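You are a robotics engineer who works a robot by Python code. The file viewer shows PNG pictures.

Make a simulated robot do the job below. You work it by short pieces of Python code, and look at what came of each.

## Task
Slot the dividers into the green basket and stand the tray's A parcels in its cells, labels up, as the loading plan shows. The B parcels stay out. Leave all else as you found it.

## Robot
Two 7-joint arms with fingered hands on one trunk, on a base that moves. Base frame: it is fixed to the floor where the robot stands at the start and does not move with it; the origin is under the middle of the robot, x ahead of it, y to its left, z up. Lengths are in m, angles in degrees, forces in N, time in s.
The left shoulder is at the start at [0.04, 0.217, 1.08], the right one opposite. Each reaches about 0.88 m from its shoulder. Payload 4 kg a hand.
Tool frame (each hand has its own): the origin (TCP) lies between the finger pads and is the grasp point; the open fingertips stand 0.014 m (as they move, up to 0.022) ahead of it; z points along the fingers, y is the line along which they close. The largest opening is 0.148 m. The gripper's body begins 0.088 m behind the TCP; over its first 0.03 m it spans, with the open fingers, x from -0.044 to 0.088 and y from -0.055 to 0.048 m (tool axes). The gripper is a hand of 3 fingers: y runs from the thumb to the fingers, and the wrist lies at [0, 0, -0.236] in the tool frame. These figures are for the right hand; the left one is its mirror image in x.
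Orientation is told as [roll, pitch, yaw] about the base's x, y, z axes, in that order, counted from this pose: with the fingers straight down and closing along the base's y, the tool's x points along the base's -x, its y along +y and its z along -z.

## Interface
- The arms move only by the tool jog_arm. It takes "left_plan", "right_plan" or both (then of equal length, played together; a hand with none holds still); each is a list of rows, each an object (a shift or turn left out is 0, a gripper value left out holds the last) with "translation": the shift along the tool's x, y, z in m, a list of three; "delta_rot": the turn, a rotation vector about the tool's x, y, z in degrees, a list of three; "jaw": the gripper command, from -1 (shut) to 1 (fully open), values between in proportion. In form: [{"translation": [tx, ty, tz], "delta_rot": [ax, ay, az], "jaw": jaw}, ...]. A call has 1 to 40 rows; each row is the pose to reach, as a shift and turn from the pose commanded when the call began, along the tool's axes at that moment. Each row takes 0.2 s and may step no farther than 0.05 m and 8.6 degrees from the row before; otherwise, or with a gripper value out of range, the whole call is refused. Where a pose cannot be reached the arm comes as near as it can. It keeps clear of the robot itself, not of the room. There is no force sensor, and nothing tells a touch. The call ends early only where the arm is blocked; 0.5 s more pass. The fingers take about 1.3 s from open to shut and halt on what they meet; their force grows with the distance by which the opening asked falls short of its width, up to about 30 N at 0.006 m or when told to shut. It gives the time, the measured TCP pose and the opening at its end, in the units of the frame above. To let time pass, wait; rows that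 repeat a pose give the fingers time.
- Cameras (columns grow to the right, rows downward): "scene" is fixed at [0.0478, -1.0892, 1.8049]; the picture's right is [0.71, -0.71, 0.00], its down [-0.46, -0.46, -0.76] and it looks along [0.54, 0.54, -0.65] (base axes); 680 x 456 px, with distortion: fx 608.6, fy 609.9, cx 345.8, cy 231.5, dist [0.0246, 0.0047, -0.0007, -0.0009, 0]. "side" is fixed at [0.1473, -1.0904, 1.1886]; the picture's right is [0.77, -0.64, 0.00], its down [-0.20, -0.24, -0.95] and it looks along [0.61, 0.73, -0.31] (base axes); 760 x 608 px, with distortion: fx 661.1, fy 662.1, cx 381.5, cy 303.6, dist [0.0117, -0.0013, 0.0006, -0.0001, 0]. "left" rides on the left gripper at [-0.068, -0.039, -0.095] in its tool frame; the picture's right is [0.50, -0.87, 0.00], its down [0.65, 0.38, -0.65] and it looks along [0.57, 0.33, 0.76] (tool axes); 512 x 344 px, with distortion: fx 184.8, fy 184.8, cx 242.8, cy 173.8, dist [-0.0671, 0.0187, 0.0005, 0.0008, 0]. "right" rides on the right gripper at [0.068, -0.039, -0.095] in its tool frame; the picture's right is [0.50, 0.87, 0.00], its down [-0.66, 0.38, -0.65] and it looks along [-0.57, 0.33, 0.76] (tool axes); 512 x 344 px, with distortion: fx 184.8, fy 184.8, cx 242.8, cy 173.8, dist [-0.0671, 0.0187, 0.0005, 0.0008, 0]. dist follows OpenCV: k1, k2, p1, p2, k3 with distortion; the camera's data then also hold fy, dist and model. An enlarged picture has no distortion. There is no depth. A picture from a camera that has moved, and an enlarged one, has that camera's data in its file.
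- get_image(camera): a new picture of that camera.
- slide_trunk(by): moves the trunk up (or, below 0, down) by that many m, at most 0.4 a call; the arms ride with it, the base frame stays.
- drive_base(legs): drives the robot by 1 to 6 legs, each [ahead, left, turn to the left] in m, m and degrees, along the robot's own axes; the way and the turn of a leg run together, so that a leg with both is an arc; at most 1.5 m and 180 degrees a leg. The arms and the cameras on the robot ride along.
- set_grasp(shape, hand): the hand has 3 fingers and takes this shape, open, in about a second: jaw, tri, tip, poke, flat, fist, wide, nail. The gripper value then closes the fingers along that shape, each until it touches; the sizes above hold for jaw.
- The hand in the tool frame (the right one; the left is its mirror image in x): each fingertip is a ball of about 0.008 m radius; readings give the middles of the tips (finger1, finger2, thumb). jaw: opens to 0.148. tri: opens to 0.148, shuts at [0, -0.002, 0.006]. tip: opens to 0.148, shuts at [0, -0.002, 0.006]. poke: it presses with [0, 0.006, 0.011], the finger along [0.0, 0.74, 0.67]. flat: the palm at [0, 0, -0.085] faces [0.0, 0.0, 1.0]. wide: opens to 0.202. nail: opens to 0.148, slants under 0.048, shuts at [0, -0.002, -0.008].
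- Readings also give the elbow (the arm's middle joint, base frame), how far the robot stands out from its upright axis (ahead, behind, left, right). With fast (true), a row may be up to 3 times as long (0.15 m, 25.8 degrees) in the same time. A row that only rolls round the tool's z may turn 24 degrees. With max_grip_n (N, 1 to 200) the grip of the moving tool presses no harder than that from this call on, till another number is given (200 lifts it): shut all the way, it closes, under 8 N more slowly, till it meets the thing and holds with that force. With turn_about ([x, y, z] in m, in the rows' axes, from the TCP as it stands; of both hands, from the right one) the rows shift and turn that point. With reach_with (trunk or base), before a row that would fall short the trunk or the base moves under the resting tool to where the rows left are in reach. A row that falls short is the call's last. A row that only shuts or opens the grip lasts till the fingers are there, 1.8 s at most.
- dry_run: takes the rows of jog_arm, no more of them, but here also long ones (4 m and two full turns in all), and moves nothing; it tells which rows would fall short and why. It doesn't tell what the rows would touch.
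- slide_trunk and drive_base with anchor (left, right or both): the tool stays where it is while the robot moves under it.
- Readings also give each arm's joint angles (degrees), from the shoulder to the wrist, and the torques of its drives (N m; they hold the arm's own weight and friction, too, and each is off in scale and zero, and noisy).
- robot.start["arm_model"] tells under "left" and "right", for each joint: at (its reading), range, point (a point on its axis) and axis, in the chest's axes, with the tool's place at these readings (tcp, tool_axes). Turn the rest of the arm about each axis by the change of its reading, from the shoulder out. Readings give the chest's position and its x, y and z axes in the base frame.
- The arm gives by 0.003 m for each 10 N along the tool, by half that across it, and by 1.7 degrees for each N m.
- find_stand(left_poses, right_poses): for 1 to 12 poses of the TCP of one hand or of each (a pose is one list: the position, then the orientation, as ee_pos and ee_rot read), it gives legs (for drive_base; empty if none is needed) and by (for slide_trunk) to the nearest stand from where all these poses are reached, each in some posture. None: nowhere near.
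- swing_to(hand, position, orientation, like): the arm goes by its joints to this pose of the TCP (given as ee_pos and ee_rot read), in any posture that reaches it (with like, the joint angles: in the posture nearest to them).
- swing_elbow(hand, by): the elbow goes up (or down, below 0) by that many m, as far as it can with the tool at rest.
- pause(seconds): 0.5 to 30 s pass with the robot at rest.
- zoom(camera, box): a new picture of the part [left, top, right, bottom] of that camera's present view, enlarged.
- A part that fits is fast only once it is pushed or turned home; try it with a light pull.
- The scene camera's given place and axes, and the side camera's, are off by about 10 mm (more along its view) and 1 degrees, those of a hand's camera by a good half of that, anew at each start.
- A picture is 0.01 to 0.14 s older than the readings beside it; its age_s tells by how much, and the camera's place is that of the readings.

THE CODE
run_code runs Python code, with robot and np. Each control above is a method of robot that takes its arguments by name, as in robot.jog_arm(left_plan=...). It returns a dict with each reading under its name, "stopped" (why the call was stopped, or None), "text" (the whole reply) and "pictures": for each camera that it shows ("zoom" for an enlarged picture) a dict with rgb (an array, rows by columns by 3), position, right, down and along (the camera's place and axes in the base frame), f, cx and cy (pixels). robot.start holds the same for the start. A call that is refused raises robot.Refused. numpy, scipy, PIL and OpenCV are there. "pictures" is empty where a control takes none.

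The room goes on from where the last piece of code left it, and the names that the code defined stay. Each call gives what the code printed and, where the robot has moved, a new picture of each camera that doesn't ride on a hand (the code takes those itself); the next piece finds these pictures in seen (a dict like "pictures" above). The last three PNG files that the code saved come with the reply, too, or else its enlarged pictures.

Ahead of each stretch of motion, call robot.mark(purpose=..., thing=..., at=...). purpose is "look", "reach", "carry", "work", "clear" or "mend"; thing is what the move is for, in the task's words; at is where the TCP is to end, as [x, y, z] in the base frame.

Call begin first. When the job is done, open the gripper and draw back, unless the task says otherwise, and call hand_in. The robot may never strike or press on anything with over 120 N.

Request:
begin()

```text
The code runs in /workdir/runs/start0.
clock: 0.0
left_ee_pos: [0.5225, -0.03, 0.9305]
left_ee_rot: [0.1, 0.0, 0.1]
left_gripper_width: 0.1478
left_shape: jaw
left_fingertips: [[-0.0718, 0.0402, 0.0057], [0.0712, 0.0412, 0.007], [-0.0001, -0.0828, 0.0048]]
left_joint angles: [109.3, 4.8, -104.5, 76.9, -98.7, 99.1, -52.1]
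left_joint torques: [23.38, 5.68, 4.94, -0.14, 0.24, 0.24, 0.13]
left_elbow: [0.3875, 0.2188, 1.1924]
right_ee_pos: [0.3329, -0.3778, 0.9594]
right_ee_rot: [0.1, 0.1, 0.1]
right_gripper_width: 0.148
right_shape: jaw
right_fingertips: [[0.0709, 0.0409, 0.0053], [-0.0702, 0.0416, 0.0063], [0.0001, -0.0818, 0.0063]]
right_joint angles: [-7.7, 134.5, -0.3, 127.0, 142.3, -68.1, -41.2]
right_joint torques: [7.48, 10.6, 2.39, -3.89, 0.01, 0.1, -0.03]
right_elbow: [0.1058, -0.479, 1.3267]
trunk travel left (down, up): [-0.25, 0.256]
robot x, y, heading: [-0.0027, -0.0033, -0.1]
stands out: [0.616, 0.276, 0.286, 0.559]
chest position: [0.0045, -0.0024, 1.0789]
chest axes: [[1.0, 0.0, -0.0039], [0.0, 1.0, 0.0017], [0.0039, -0.0017, 1.0]]
at 0 s; pictures: scene, side
```

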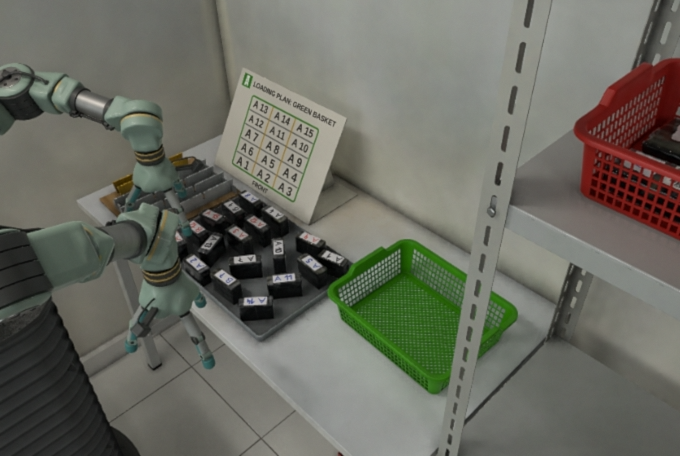

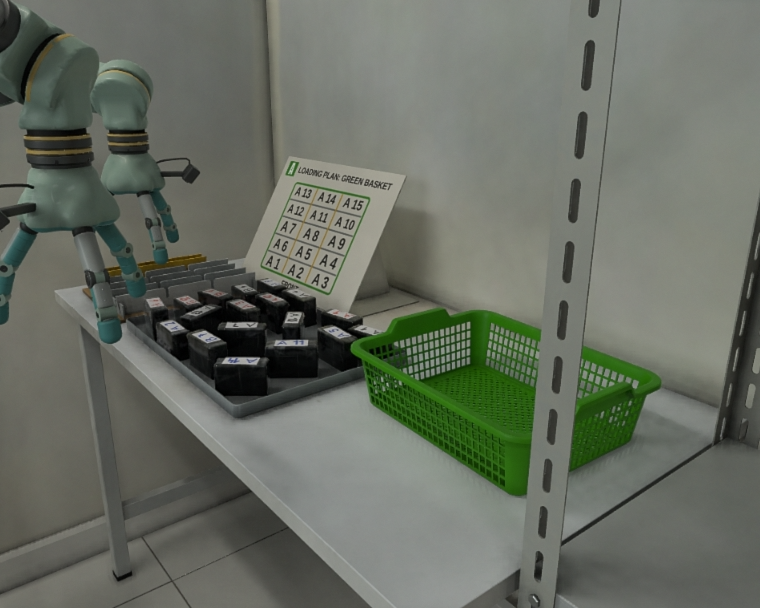

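```python
from PIL import Image
import cv2, json
def save(p,name,scale=1):
    im=Image.fromarray(np.asarray(p['rgb']).astype(np.uint8))
    if scale!=1: im=im.resize((int(im.width*scale),int(im.height*scale)),Image.LANCZOS)
    im.save(name)
print(robot.start.keys())
print(robot.start['arm_model'])
print(robot.start['text'])
for k,v in robot.start['pictures'].items(): print(k,{a:b for a,b in v.items() if a!='rgb'})
z=robot.zoom(camera='scene',box=[200,55,370,235]); save(z['pictures']['zoom'],'a.png')
print({a:b for a,b in z['pictures']['zoom'].items() if a!='rgb'}, z['pictures']['zoom']['rgb'].shape)
L=robot.get_image(camera='left'); save(L['pictures']['left'],'b.png',2)
R=robot.get_image(camera='right'); save(R['pictures']['right'],'c.png',2)
print({a:b for a,b in L['pictures']['left'].items() if a!='rgb'})
```

```text
dict_keys(['stopped', 'text', 'clock', 'left_ee_pos', 'left_ee_rot', 'left_gripper_width', 'left_shape', 'left_fingertips', 'left_joint angles', 'left_joint torques', 'left_elbow', 'right_ee_pos', 'right_ee_rot', 'right_gripper_width', 'right_shape', 'right_fingertips', 'right_joint angles', 'right_joint torques', 'right_elbow', 'trunk travel left (down, up)', 'robot x, y, heading', 'stands out', 'chest position', 'chest axes', 'pictures', 'arm_model'])
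{'left': {'at': [109.35, 4.77, -104.51, 76.88, -98.71, 99.13, -52.11], 'range': [[-66.0, 170.0], [-23.0, 147.0], [-147.0, 147.0], [2.0, 144.0], [-164.0, 164.0], [-164.0, 164.0], [-172.0, 172.0]], 'point': [[0.0358, 0.1483, 0.0007], [0.0358, 0.2184, 0.0006], [0.1386, 0.2276, 0.0372], [0.3835, 0.22, 0.1162], [0.4427, 0.1472, 0.1162], [0.5123, -0.0268, 0.0924], [0.5127, -0.0269, 0.0374]], 'axis': [[0.0, -1.0, 0.0017], [-0.335, 0.0016, 0.9422], [-0.9389, -0.0838, -0.3337], [0.3047, 0.2481, -0.9196], [-0.3687, 0.9209, 0.1263], [0.5273, 0.6854, 0.5022], [-0.0072, 0.0025, 1.0]], 'slides': [False, False, False, False, False, False, False], 'tcp': [0.514, -0.0274, -0.1433], 'tool_axes': [[-1.0, -0.0013, -0.0072], [-0.0013, 1.0, -0.0025], [0.0072, -0.0025, -1.0]]}, 'right': {'at': [-7.7, 134.49, -0.34, 126.98, 142.31, -68.08, -41.23], 'range': [[-66.0, 170.0], [-23.0, 147.0], [-147.0, 147.0], [2.0, 144.0], [-164.0, 164.0], [-164.0, 164.0], [-172.0, 172.0]], 'point': [[0.0357, -0.1446, 0.0012], [0.0357, -0.2147, 0.0013], [0.0457, -0.2927, 0.0776], [0.0988, -0.4749, 0.2515], [0.1844, -0.4543, 0.2191], [0.3236, -0.3741, 0.1197], [0.324, -0.3742, 0.0647]], 'axis': [[0.0, -1.0, 0.0017], [-0.9915, 0.0002, 0.1301], [0.0912, -0.7122, 0.6961], [0.0986, 0.702, 0.7053], [0.7367, 0.425, -0.526], [0.6551, -0.571, -0.4948], [0.0066, -0.0018, -1.0]], 'slides': [False, False, False, False, False, False, False], 'tcp': [0.3251, -0.3745, -0.116], 'tool_axes': [[-1.0, -0.0009, -0.0066], [-0.0009, 1.0, -0.0019], [0.0066, -0.0018, -1.0]]}}
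clock: 0.0
left_ee_pos: [0.5225, -0.03, 0.9305]
left_ee_rot: [0.1, 0.0, 0.1]
left_gripper_width: 0.1478
left_shape: jaw
left_fingertips: [[-0.0718, 0.0402, 0.0057], [0.0712, 0.0412, 0.007], [-0.0001, -0.0828, 0.0048]]
left_joint angles: [109.3, 4.8, -104.5, 76.9, -98.7, 99.1, -52.1]
left_joint torques: [23.38, 5.68, 4.94, -0.14, 0.24, 0.24, 0.13]
left_elbow: [0.3875, 0.2188, 1.1924]
right_ee_pos: [0.3329, -0.3778, 0.9594]
right_ee_rot: [0.1, 0.1, 0.1]
right_gripper_width: 0.148
right_shape: jaw
right_fingertips: [[0.0709, 0.0409, 0.0053], [-0.0702, 0.0416, 0.0063], [0.0001, -0.0818, 0.0063]]
right_joint angles: [-7.7, 134.5, -0.3, 127.0, 142.3, -68.1, -41.2]
right_joint torques: [7.48, 10.6, 2.39, -3.89, 0.01, 0.1, -0.03]
right_elbow: [0.1058, -0.479, 1.3267]
trunk travel left (down, up): [-0.25, 0.256]
robot x, y, heading: [-0.0027, -0.0033, -0.1]
stands out: [0.616, 0.276, 0.286, 0.559]
chest position: [0.0045, -0.0024, 1.0789]
chest axes: [[1.0, 0.0, -0.0039], [0.0, 1.0, 0.0017], [0.0039, -0.0017, 1.0]]
scene {'position': array([ 0.0478, -1.0892,  1.8049]), 'right': array([ 0.7087, -0.7055,  0.    ]), 'down': array([-0.4576, -0.4596, -0.7612]), 'along': array([ 0.537 ,  0.5394, -0.6486]), 'f': 608.6, 'cx': 345.8, 'cy': 231.5, 'fy': 609.9, 'dist': array([ 0.0246,  0.0047, -0.0007, -0.0009,  0.    ]), 'model': 'radial', 'age_s': 0.051}
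right {'position': array([ 0.2657, -0.4173,  1.0545]), 'right': array([-0.5003,  0.8659,  0.0033]), 'down': array([0.6572, 0.3772, 0.6526]), 'along': array([ 0.5639,  0.3286, -0.7576]), 'f': 184.8, 'cx': 242.8, 'cy': 173.8, 'fy': 184.8, 'dist': array([-0.0671,  0.0187,  0.0005,  0.0008,  0.    ]), 'model': 'radial', 'age_s': 0.026}
left {'position': array([ 0.5899, -0.0693,  1.0259]), 'right': array([-0.4986, -0.8668, -0.001 ]), 'down': array([-0.656 ,  0.3766,  0.654 ]), 'along': array([-0.5666,  0.3268, -0.7564]), 'f': 184.8, 'cx': 242.8, 'cy': 173.8, 'fy': 184.8, 'dist': array([-0.0671,  0.0187,  0.0005,  0.0008,  0.    ]), 'model': 'radial', 'age_s': 0.027}
side {'position': array([ 0.1473, -1.0904,  1.1886]), 'right': array([ 0.7656, -0.6434,  0.    ]), 'down': array([-0.2018, -0.2401, -0.9495]), 'along': array([ 0.6109,  0.7269, -0.3136]), 'f': 661.1, 'cx': 381.5, 'cy': 303.6, 'fy': 662.1, 'dist': array([ 0.0117, -0.0013,  0.0006, -0.0001,  0.    ]), 'model': 'radial', 'age_s': 0.033}
{'position': array([ 0.0478, -1.0892,  1.8049]), 'right': array([ 0.7087, -0.7055,  0.    ]), 'down': array([-0.4576, -0.4596, -0.7612]), 'along': array([ 0.537 ,  0.5394, -0.6486]), 'f': 1547.0, 'cx': 494.1, 'cy': 446.5, 'age_s': 0.051} (455, 680, 3)
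{'position': array([ 0.5899, -0.0693,  1.0259]), 'right': array([-0.4986, -0.8668, -0.001 ]), 'down': array([-0.656 ,  0.3766,  0.654 ]), 'along': array([-0.5666,  0.3268, -0.7564]), 'f': 184.8, 'cx': 242.8, 'cy': 173.8, 'fy': 184.8, 'dist': array([-0.0671,  0.0187,  0.0005,  0.0008,  0.    ]), 'model': 'radial', 'age_s': 0.027}
at 0 s; pictures: a.png, b.png, c.png
```

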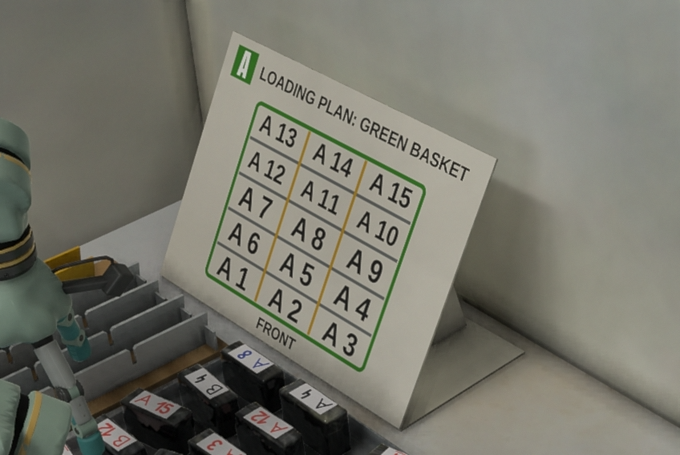

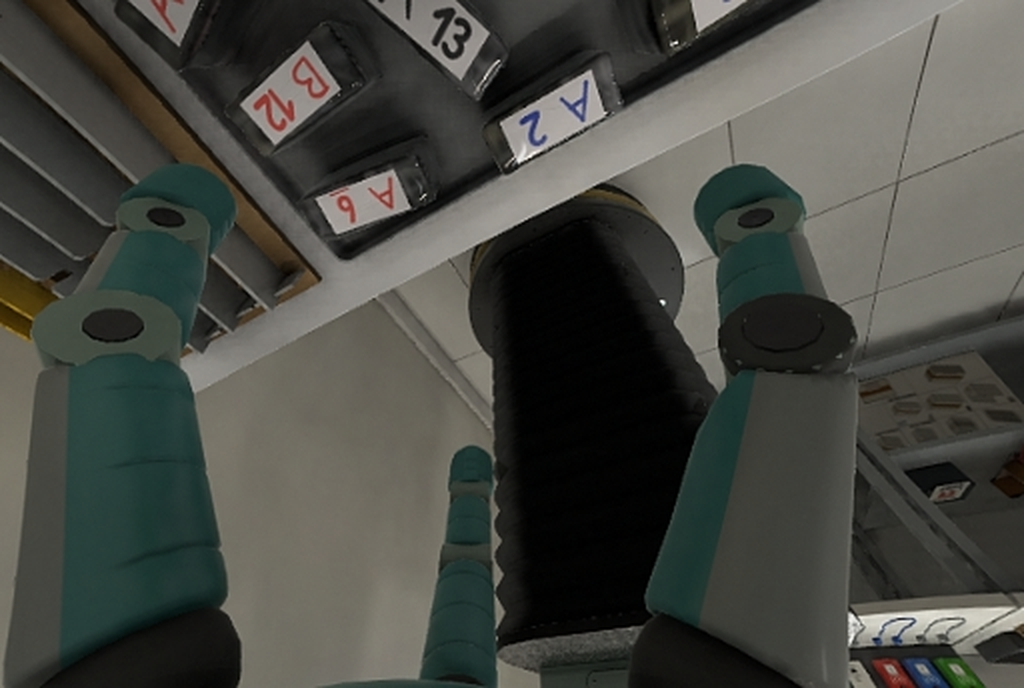

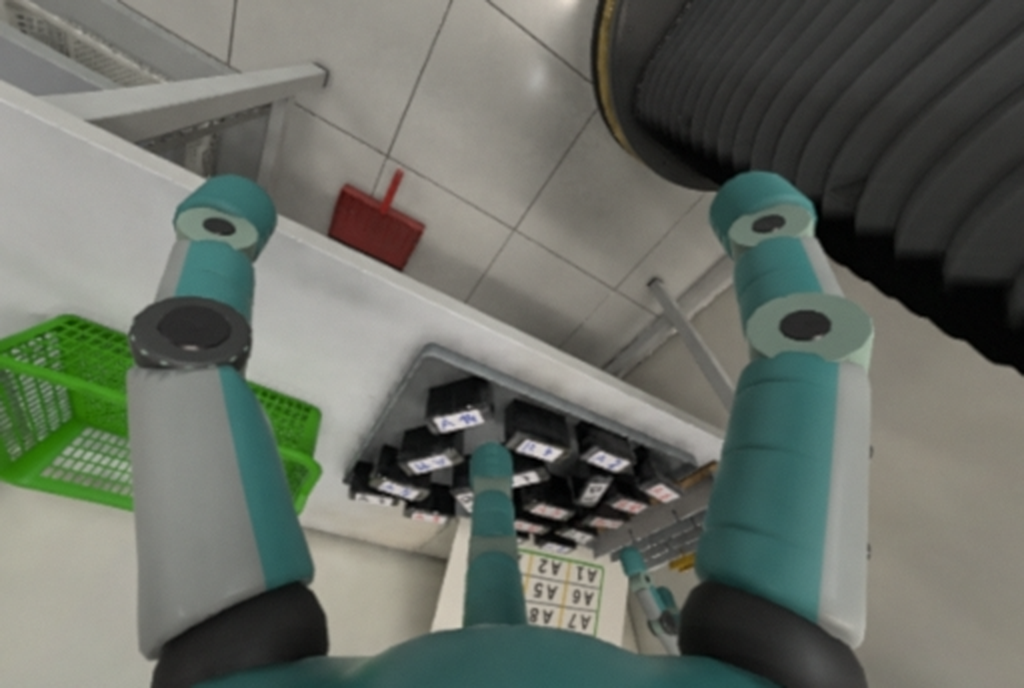

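```python
Z={}
def zoom(cam,box,name):
    z=robot.zoom(camera=cam,box=box)['pictures']['zoom']; save(z,name+'.png'); Z[name]=z; return z
zoom('scene',[70,130,250,250],'rack1')
zoom('side',[60,230,280,340],'rack2')
zoom('scene',[165,180,365,345],'tray1')
```

```text
at 0 s; pictures: rack1.png, rack2.png, tray1.png
```

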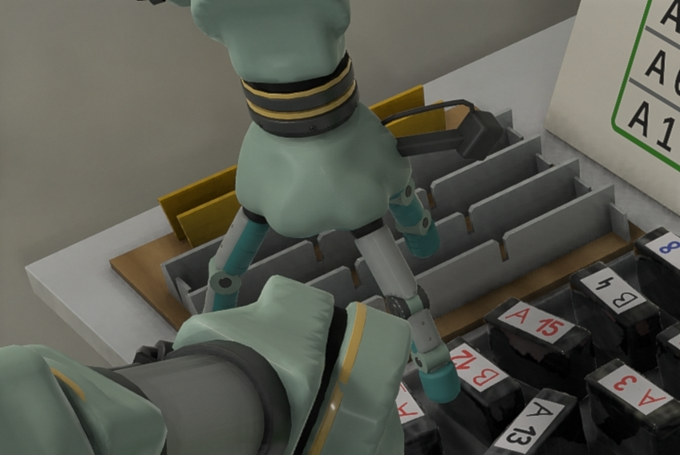

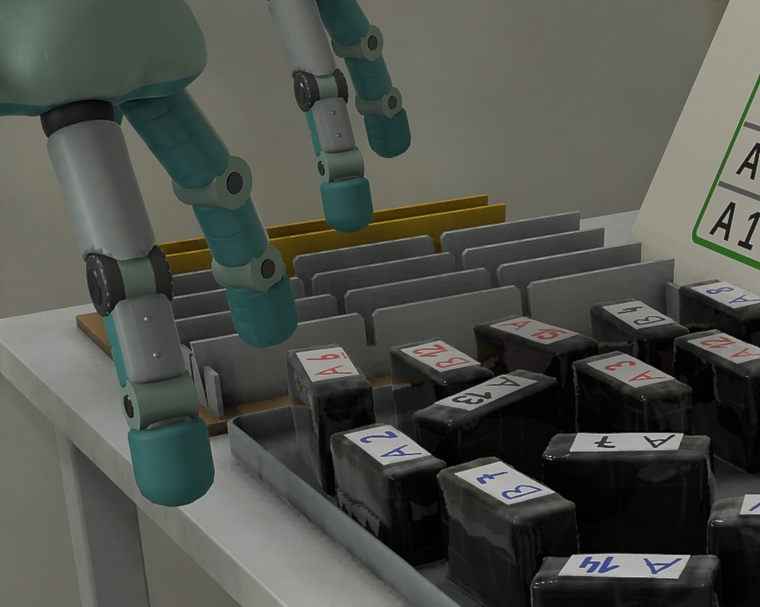

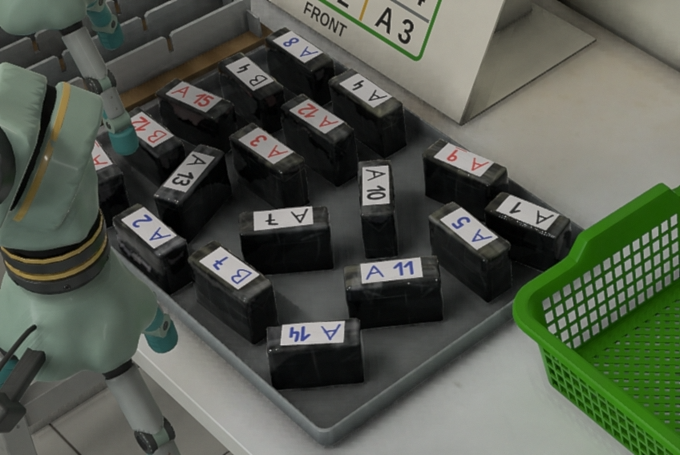

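```python
zoom('scene',[315,230,535,400],'bas1')
zoom('side',[340,290,680,510],'bas2')
zoom('side',[130,265,400,425],'tray2')
```

```text
at 0 s; pictures: bas1.png, bas2.png, tray2.png
```

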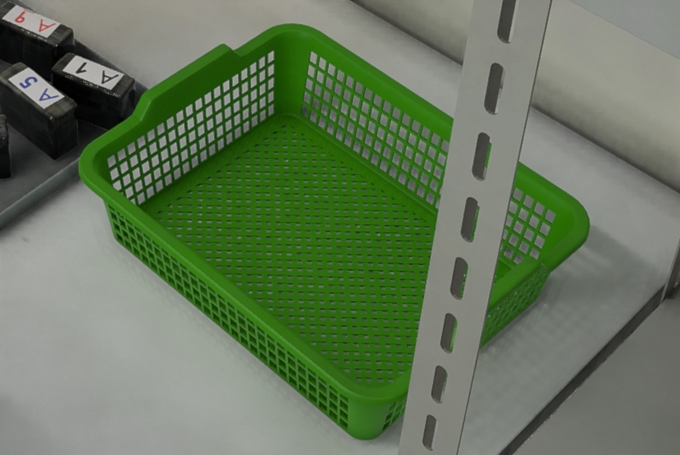

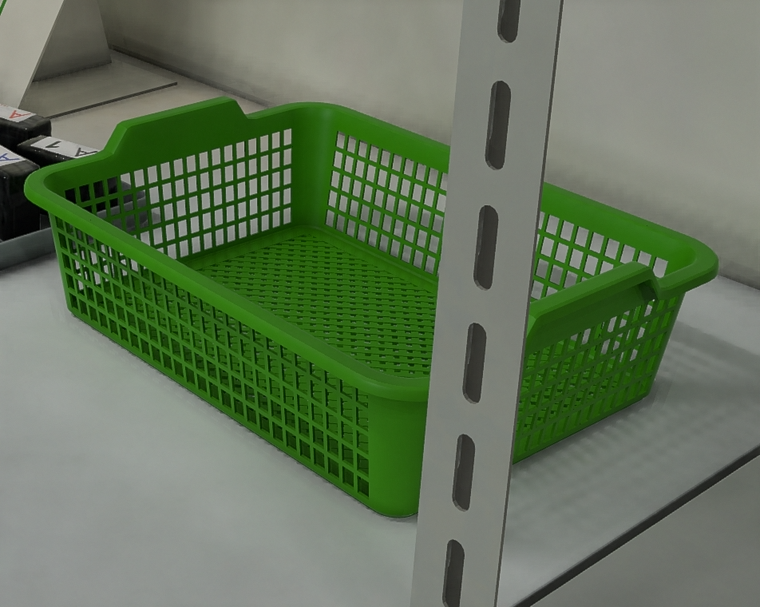

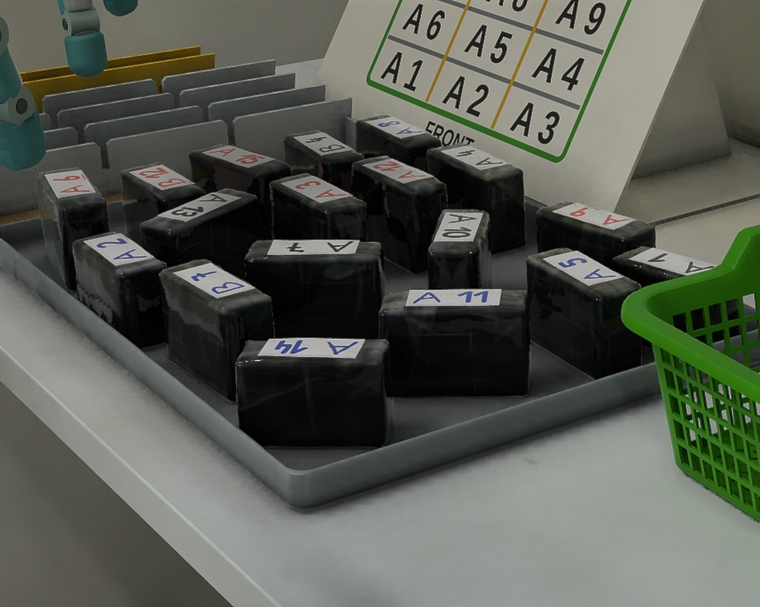

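```python
from scipy.spatial.transform import Rotation as Rot
from scipy.optimize import least_squares
np.set_printoptions(precision=4,suppress=True,linewidth=160)
def Kof(p):
    return np.array([[p['f'],0,p['cx']],[0,p.get('fy',p['f']),p['cy']],[0,0,1.]])
def Dof(p): return np.array(p.get('dist',np.zeros(5)),float)
def Rof(p):
    M=np.array([p['right'],p['down'],p['along']],float)
    u,s,vt=np.linalg.svd(M); return u@vt
def ray(p,uv):
    n=cv2.undistortPointsIter(np.array([[uv]],float),Kof(p),Dof(p),None,None,(cv2.TERM_CRITERIA_COUNT|cv2.TERM_CRITERIA_EPS,50,1e-9))[0,0]
    d=Rof(p).T@np.array([n[0],n[1],1.]); return np.array(p['position'],float),d/np.linalg.norm(d)
def proj(p,X):
    X=np.atleast_2d(np.array(X,float)); c=(Rof(p)@(X-p['position']).T).T
    uv,_=cv2.projectPoints(c,np.zeros(3),np.zeros(3),Kof(p),Dof(p)); return uv[:,0]
def onz(p,uv,z):
    o,d=ray(p,uv); return o+d*(z-o[2])/d[2]
def tri(obs):
    A=np.zeros((3,3));b=np.zeros(3);rs=[]
    for p,uv in obs:
        o,d=ray(p,uv);M=np.eye(3)-np.outer(d,d);A+=M;b+=M@o;rs.append((o,M))
    X=np.linalg.solve(A,b); return X,[round(float(np.linalg.norm(M@(X-o))),4) for o,M in rs]
R0=np.diag([-1.,1,-1])
def Rtool(rpy): return Rot.from_euler('xyz',rpy,degrees=True).as_matrix()@R0
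print('tray corner',tri([(Z['tray1'],(325,430)),(Z['tray2'],(300,473))]))
print('A14 label',tri([(Z['tray1'],(313,333)),(Z['tray2'],(311,348))]))
print('A11 label',tri([(Z['tray1'],(391,270)),(Z['tray2'],(454,298))]))
print('A8 label',tri([(Z['tray1'],(297,47)),(Z['tray2'],(395,126))]))
print('A1 label',tri([(Z['tray1'],(527,212)),(Z['tray2'],(670,263))]))
print('table corner',tri([(Z['rack1'],(25,267)),(robot.start['pictures']['side'],(55,291))]))
print('grey1 far top',tri([(Z['rack1'],(613,184)),(Z['rack2'],(674,259))]))
print('grey1 slot',tri([(Z['rack1'],(505,259)),(Z['rack2'],(526,315))]))
print('yel2 far top',tri([(Z['rack1'],(423,85)),(Z['rack2'],(487,195))]))
print('handle L',tri([(Z['bas1'],(224,44)),(Z['bas2'],(226,97))]),tri([(Z['bas1'],(145,93)),(Z['bas2'],(118,124))]))
print('bottom front right',tri([(Z['bas1'],(362,439)),(Z['bas2'],(395,517))]))
S=robot.start
for h in ['left','right']:
    tips=np.array(S[h+'_ee_pos'])+(Rtool(S[h+'_ee_rot'])@np.array(S[h+'_fingertips']).T).T
    print(h,tips)
    for c in ['scene','side']: print(c,proj(S['pictures'][c],tips))
    print(h,proj(S['pictures'][h],tips))
```

```text
tray corner (array([ 0.5176, -0.3505,  0.7793]), [0.0027, 0.0027])
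A14 label (array([ 0.5588, -0.2893,  0.8125]), [0.0022, 0.0022])
A11 label (array([ 0.65  , -0.2796,  0.8133]), [0.0014, 0.0014])
A8 label (array([0.7842, 0.0116, 0.819 ]), [0.0023, 0.0023])
A1 label (array([ 0.7823, -0.3043,  0.8088]), [0.0023, 0.0023])
table corner (array([0.4767, 0.3918, 0.7703]), [0.0067, 0.0067])
grey1 far top (array([0.811 , 0.1224, 0.8104]), [0.0038, 0.0038])
grey1 slot (array([0.7121, 0.1231, 0.7938]), [0.0031, 0.0031])
yel2 far top (array([0.784 , 0.3264, 0.8158]), [0.0055, 0.0055])
handle L (array([ 0.8533, -0.3974,  0.8569]), [0.0012, 0.0012]) (array([ 0.7595, -0.3919,  0.8571]), [0.0025, 0.0025])
bottom front right (array([ 0.6932, -0.6901,  0.7378]), [0.004, 0.004])
left [[ 0.5942  0.0103  0.9249]
 [ 0.4512  0.0111  0.9236]
 [ 0.5227 -0.1128  0.9256]]
scene [[183.1259 195.5669]
 [128.9214 222.8067]
 [186.849  232.9198]]
side [[171.8919 243.9732]
 [ 86.57   257.6762]
 [160.376  264.2824]]
left [[116.4505 104.6144]
 [242.3743 228.5827]
 [370.3248 106.0107]]
right [[ 0.2619 -0.337   0.9543]
 [ 0.403  -0.3361  0.9531]
 [ 0.3329 -0.4596  0.953 ]]
scene [[129.7085 347.8174]
 [197.4095 305.7399]
 [204.3965 365.1939]]
side [[  0.3146 321.4904]
 [135.1773 295.9451]
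 [110.9659 339.4561]]
right [[369.4704 106.906 ]
 [244.1477 229.3092]
 [118.384  106.7548]]
at 0 s; pictures: none, as the robot has not moved
```

```python
zoom('scene',[185,148,245,198],'r3')
zoom('side',[75,262,155,332],'r4')
zoom('side',[185,245,265,305],'r5')
```

```text
at 0 s; pictures: r3.png, r4.png, r5.png
```

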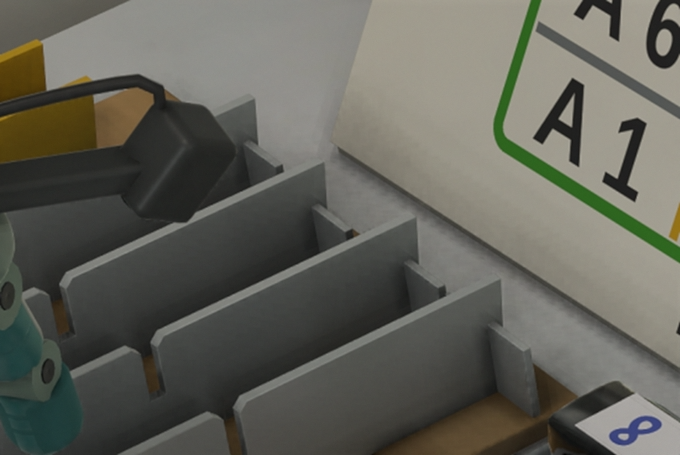

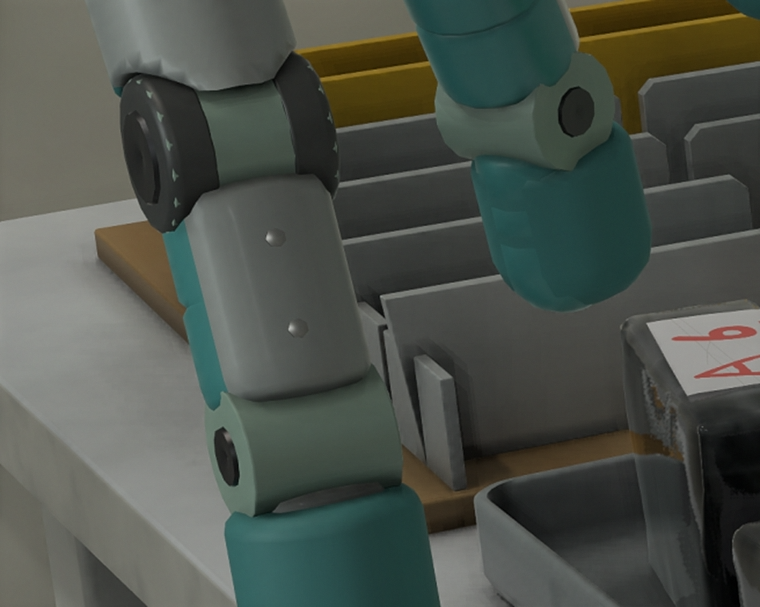

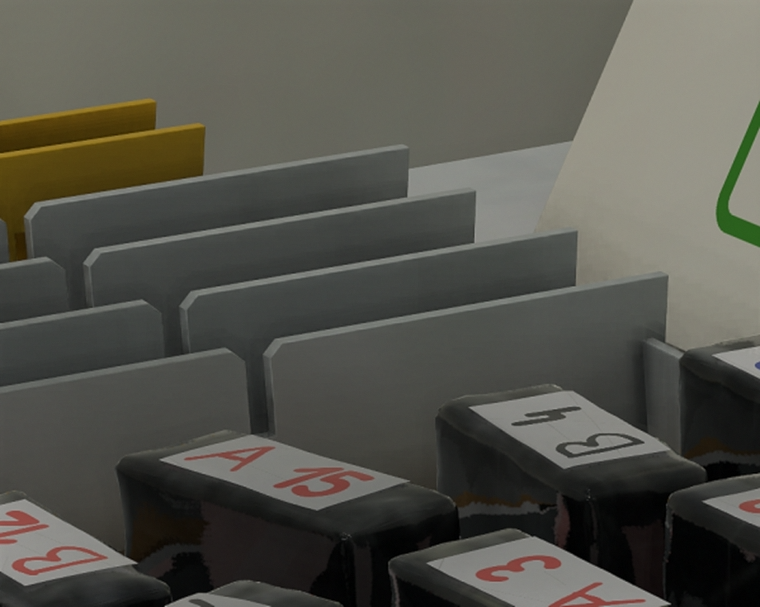

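```python
zoom('left',[0,0,200,200],'r6')
zoom('scene',[85,165,165,225],'r7')
zoom('right',[270,215,390,305],'r8')
```

```text
at 0 s; pictures: r6.png, r7.png, r8.png
```

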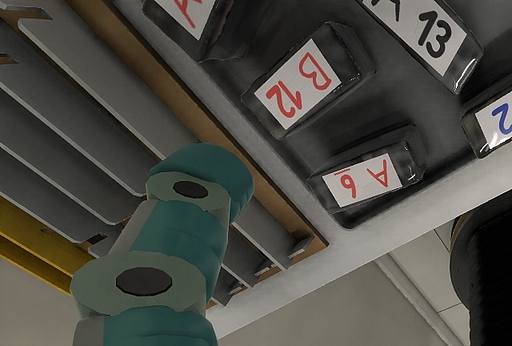

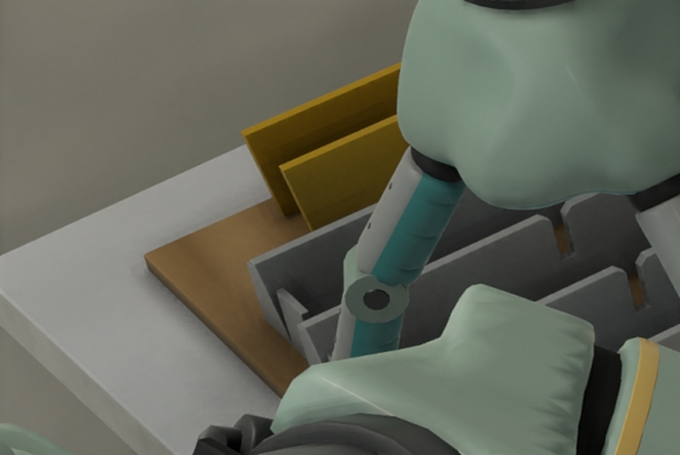

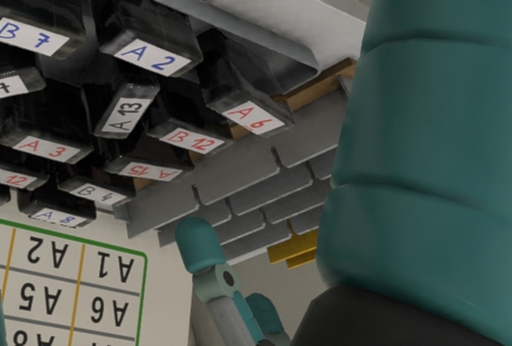

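```python
import time
lab0={'A14':(313,333),'A11':(391,270),'A8':(297,47),'A1':(527,212),'A5':(468,228),'A9':(463,160),'A10':(375,185),'A7':(283,218),'B7':(229,267),'A2':(148,227),'A13':(188,171),'A3':(265,146),'A12':(317,116),'A4':(365,90),'B4':(249,73),'A15':(193,96),'B12':(147,128)}
P0={k:onz(Z['tray1'],v,0.815) for k,v in lab0.items()}
P0['A6']=onz(Z['tray2'],(70,183),0.815)
for k,v in P0.items(): print(k,v)
t=time.time(); z=robot.zoom(camera='scene',box=[240,280,300,320])['pictures']['zoom']; print(time.time()-t, z['f'],z['rgb'].shape)
save(z,'a.png')
r=robot.get_image(camera='scene'); print(r['text'])
```

```text
A14 [ 0.5597 -0.2919  0.815 ]
A11 [ 0.6503 -0.2815  0.815 ]
A8 [0.785  0.0168 0.815 ]
A1 [ 0.7798 -0.3102  0.815 ]
A5 [ 0.7301 -0.2891  0.815 ]
A9 [ 0.7867 -0.2205  0.815 ]
A10 [ 0.7092 -0.1907  0.815 ]
A7 [ 0.6257 -0.1675  0.815 ]
B7 [ 0.5569 -0.1835  0.815 ]
A2 [ 0.5369 -0.095   0.815 ]
A13 [ 0.6035 -0.0592  0.815 ]
A3 [ 0.6728 -0.08    0.815 ]
A12 [ 0.7328 -0.0797  0.815 ]
A4 [ 0.7889 -0.0813  0.815 ]
B4 [0.7272 0.0166 0.815 ]
A15 [0.669  0.0254 0.815 ]
B12 [0.6118 0.0165 0.815 ]
A6 [0.5661 0.0453 0.815 ]
1.589829683303833 6903.8 (455, 680, 3)
taken
at 0 s; pictures: a.png
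```

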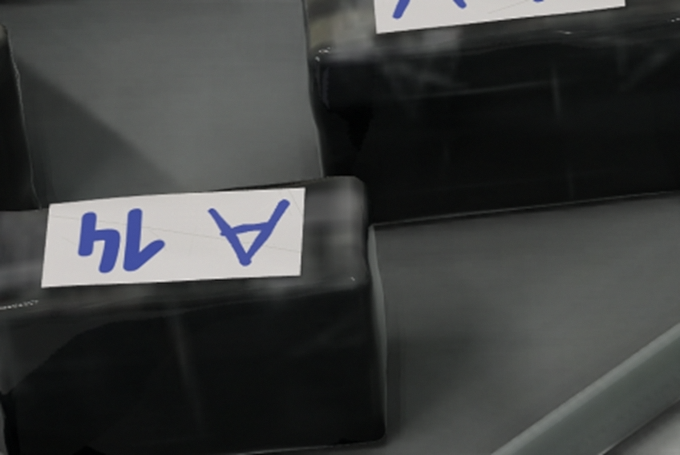

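```python
SZ={'scene':(680,456),'side':(760,608),'left':(512,344),'right':(512,344)}
def mosaic(cam,box,mag=6):
    W,H=SZ[cam]; tw,th=W/mag,H/mag
    l,t,r,b=box
    nx=max(1,int(np.ceil((r-l-tw)/(tw*0.88)))+1); ny=max(1,int(np.ceil((b-t-th)/(th*0.88)))+1)
    xs=np.linspace(l,max(l,r-tw),nx); ys=np.linspace(t,max(t,b-th),ny)
    tiles=[]
    for y in ys:
        for x in xs:
            bx=[int(round(x)),int(round(y)),min(W,int(round(x+tw))),min(H,int(round(y+th)))]
            tiles.append(robot.zoom(camera=cam,box=bx)['pictures']['zoom'])
    F=float(np.median([z['f'] for z in tiles]))
    lo=np.min([[-z['cx']/z['f'],-z['cy']/z['f']] for z in tiles],0)*F
    hi=np.max([[(z['rgb'].shape[1]-z['cx'])/z['f'],(z['rgb'].shape[0]-z['cy'])/z['f']] for z in tiles],0)*F
    w,h=(hi-lo).astype(int); acc=np.zeros((h,w,3),np.float32); ws=np.zeros((h,w),np.float32)
    for z in tiles:
        s=F/z['f']; A=np.array([[s,0,-lo[0]-s*z['cx']],[0,s,-lo[1]-s*z['cy']]])
        hh,ww=z['rgb'].shape[:2]
        wt=np.minimum(np.minimum(np.arange(ww),np.arange(ww)[::-1])[None,:],np.minimum(np.arange(hh),np.arange(hh)[::-1])[:,None]).astype(np.float32)
        wt=np.clip(wt-1,0,40)**2
        im=cv2.warpAffine(z['rgb'].astype(np.float32),A,(w,h),flags=cv2.INTER_LINEAR); wv=cv2.warpAffine(wt,A,(w,h))
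        acc+=im*wv[...,None]; ws+=wv
    p={k:v for k,v in tiles[0].items()}
    p.update(rgb=(acc/np.maximum(ws,1e-6)[...,None]).astype(np.uint8),f=F,cx=-lo[0],cy=-lo[1],cam=cam)
    p['_dpos']=float(np.max([np.linalg.norm(z['position']-tiles[0]['position']) for z in tiles]))
    return p
t=time.time()
M={}
M['sc0']=mosaic('scene',[70,140,540,410]); print(time.time()-t,M['sc0']['rgb'].shape)
M['si0']=mosaic('side',[0,235,680,510]); print(time.time()-t,M['si0']['rgb'].shape)
save(M['sc0'],'a.png',0.5); save(M['si0'],'b.png',0.4)
```

```text
32.22332811355591 (1619, 2817, 3)
73.75251507759094 (1653, 4076, 3)
at 0 s; pictures: a.png, b.png
```

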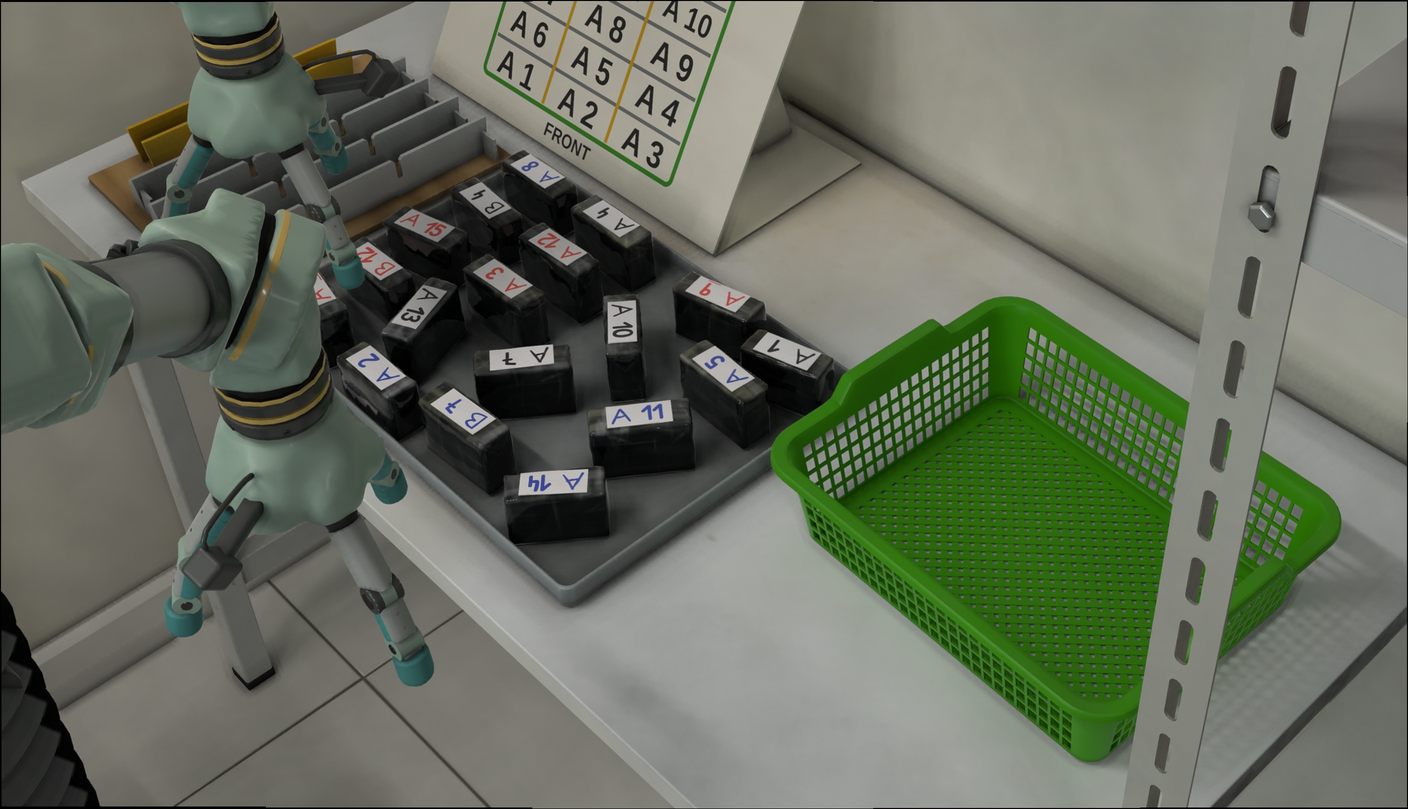

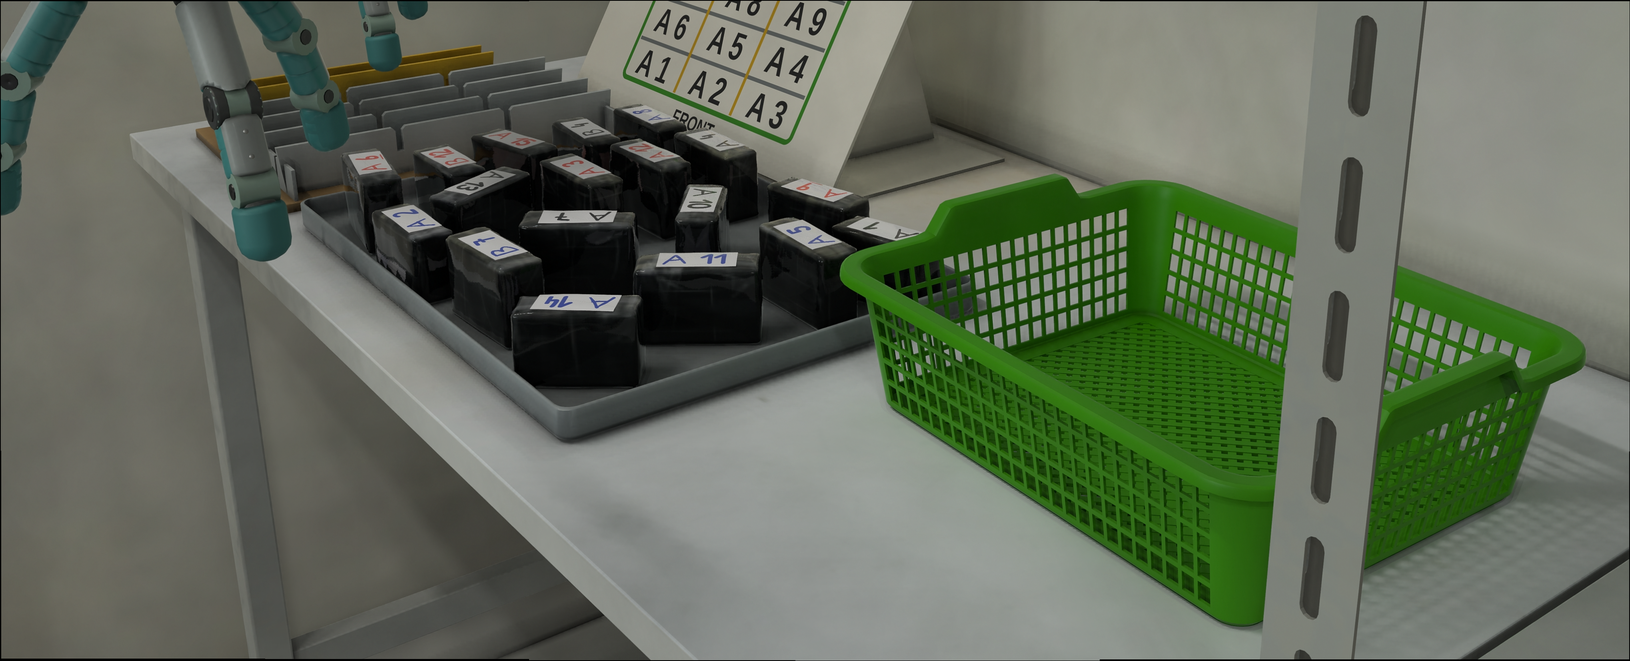

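```python
t=time.time()
M['l0']=mosaic('left',[0,0,400,200],mag=3)
M['r0']=mosaic('right',[0,140,370,344],mag=4)
print(time.time()-t,M['l0']['rgb'].shape,M['r0']['rgb'].shape,M['l0']['f'],M['r0']['f'])
M['l0']['pose']=(np.array(S['left_ee_pos']),np.array(S['left_ee_rot']))
save(M['l0'],'a.png',1500/M['l0']['rgb'].shape[1]); save(M['r0'],'b.png',1500/M['r0']['rgb'].shape[1])
```

```text
16.425546646118164 (591, 1177, 3) (811, 1465, 3) 507.9 683.6500000000001
at 0 s; pictures: a.png, b.png
```

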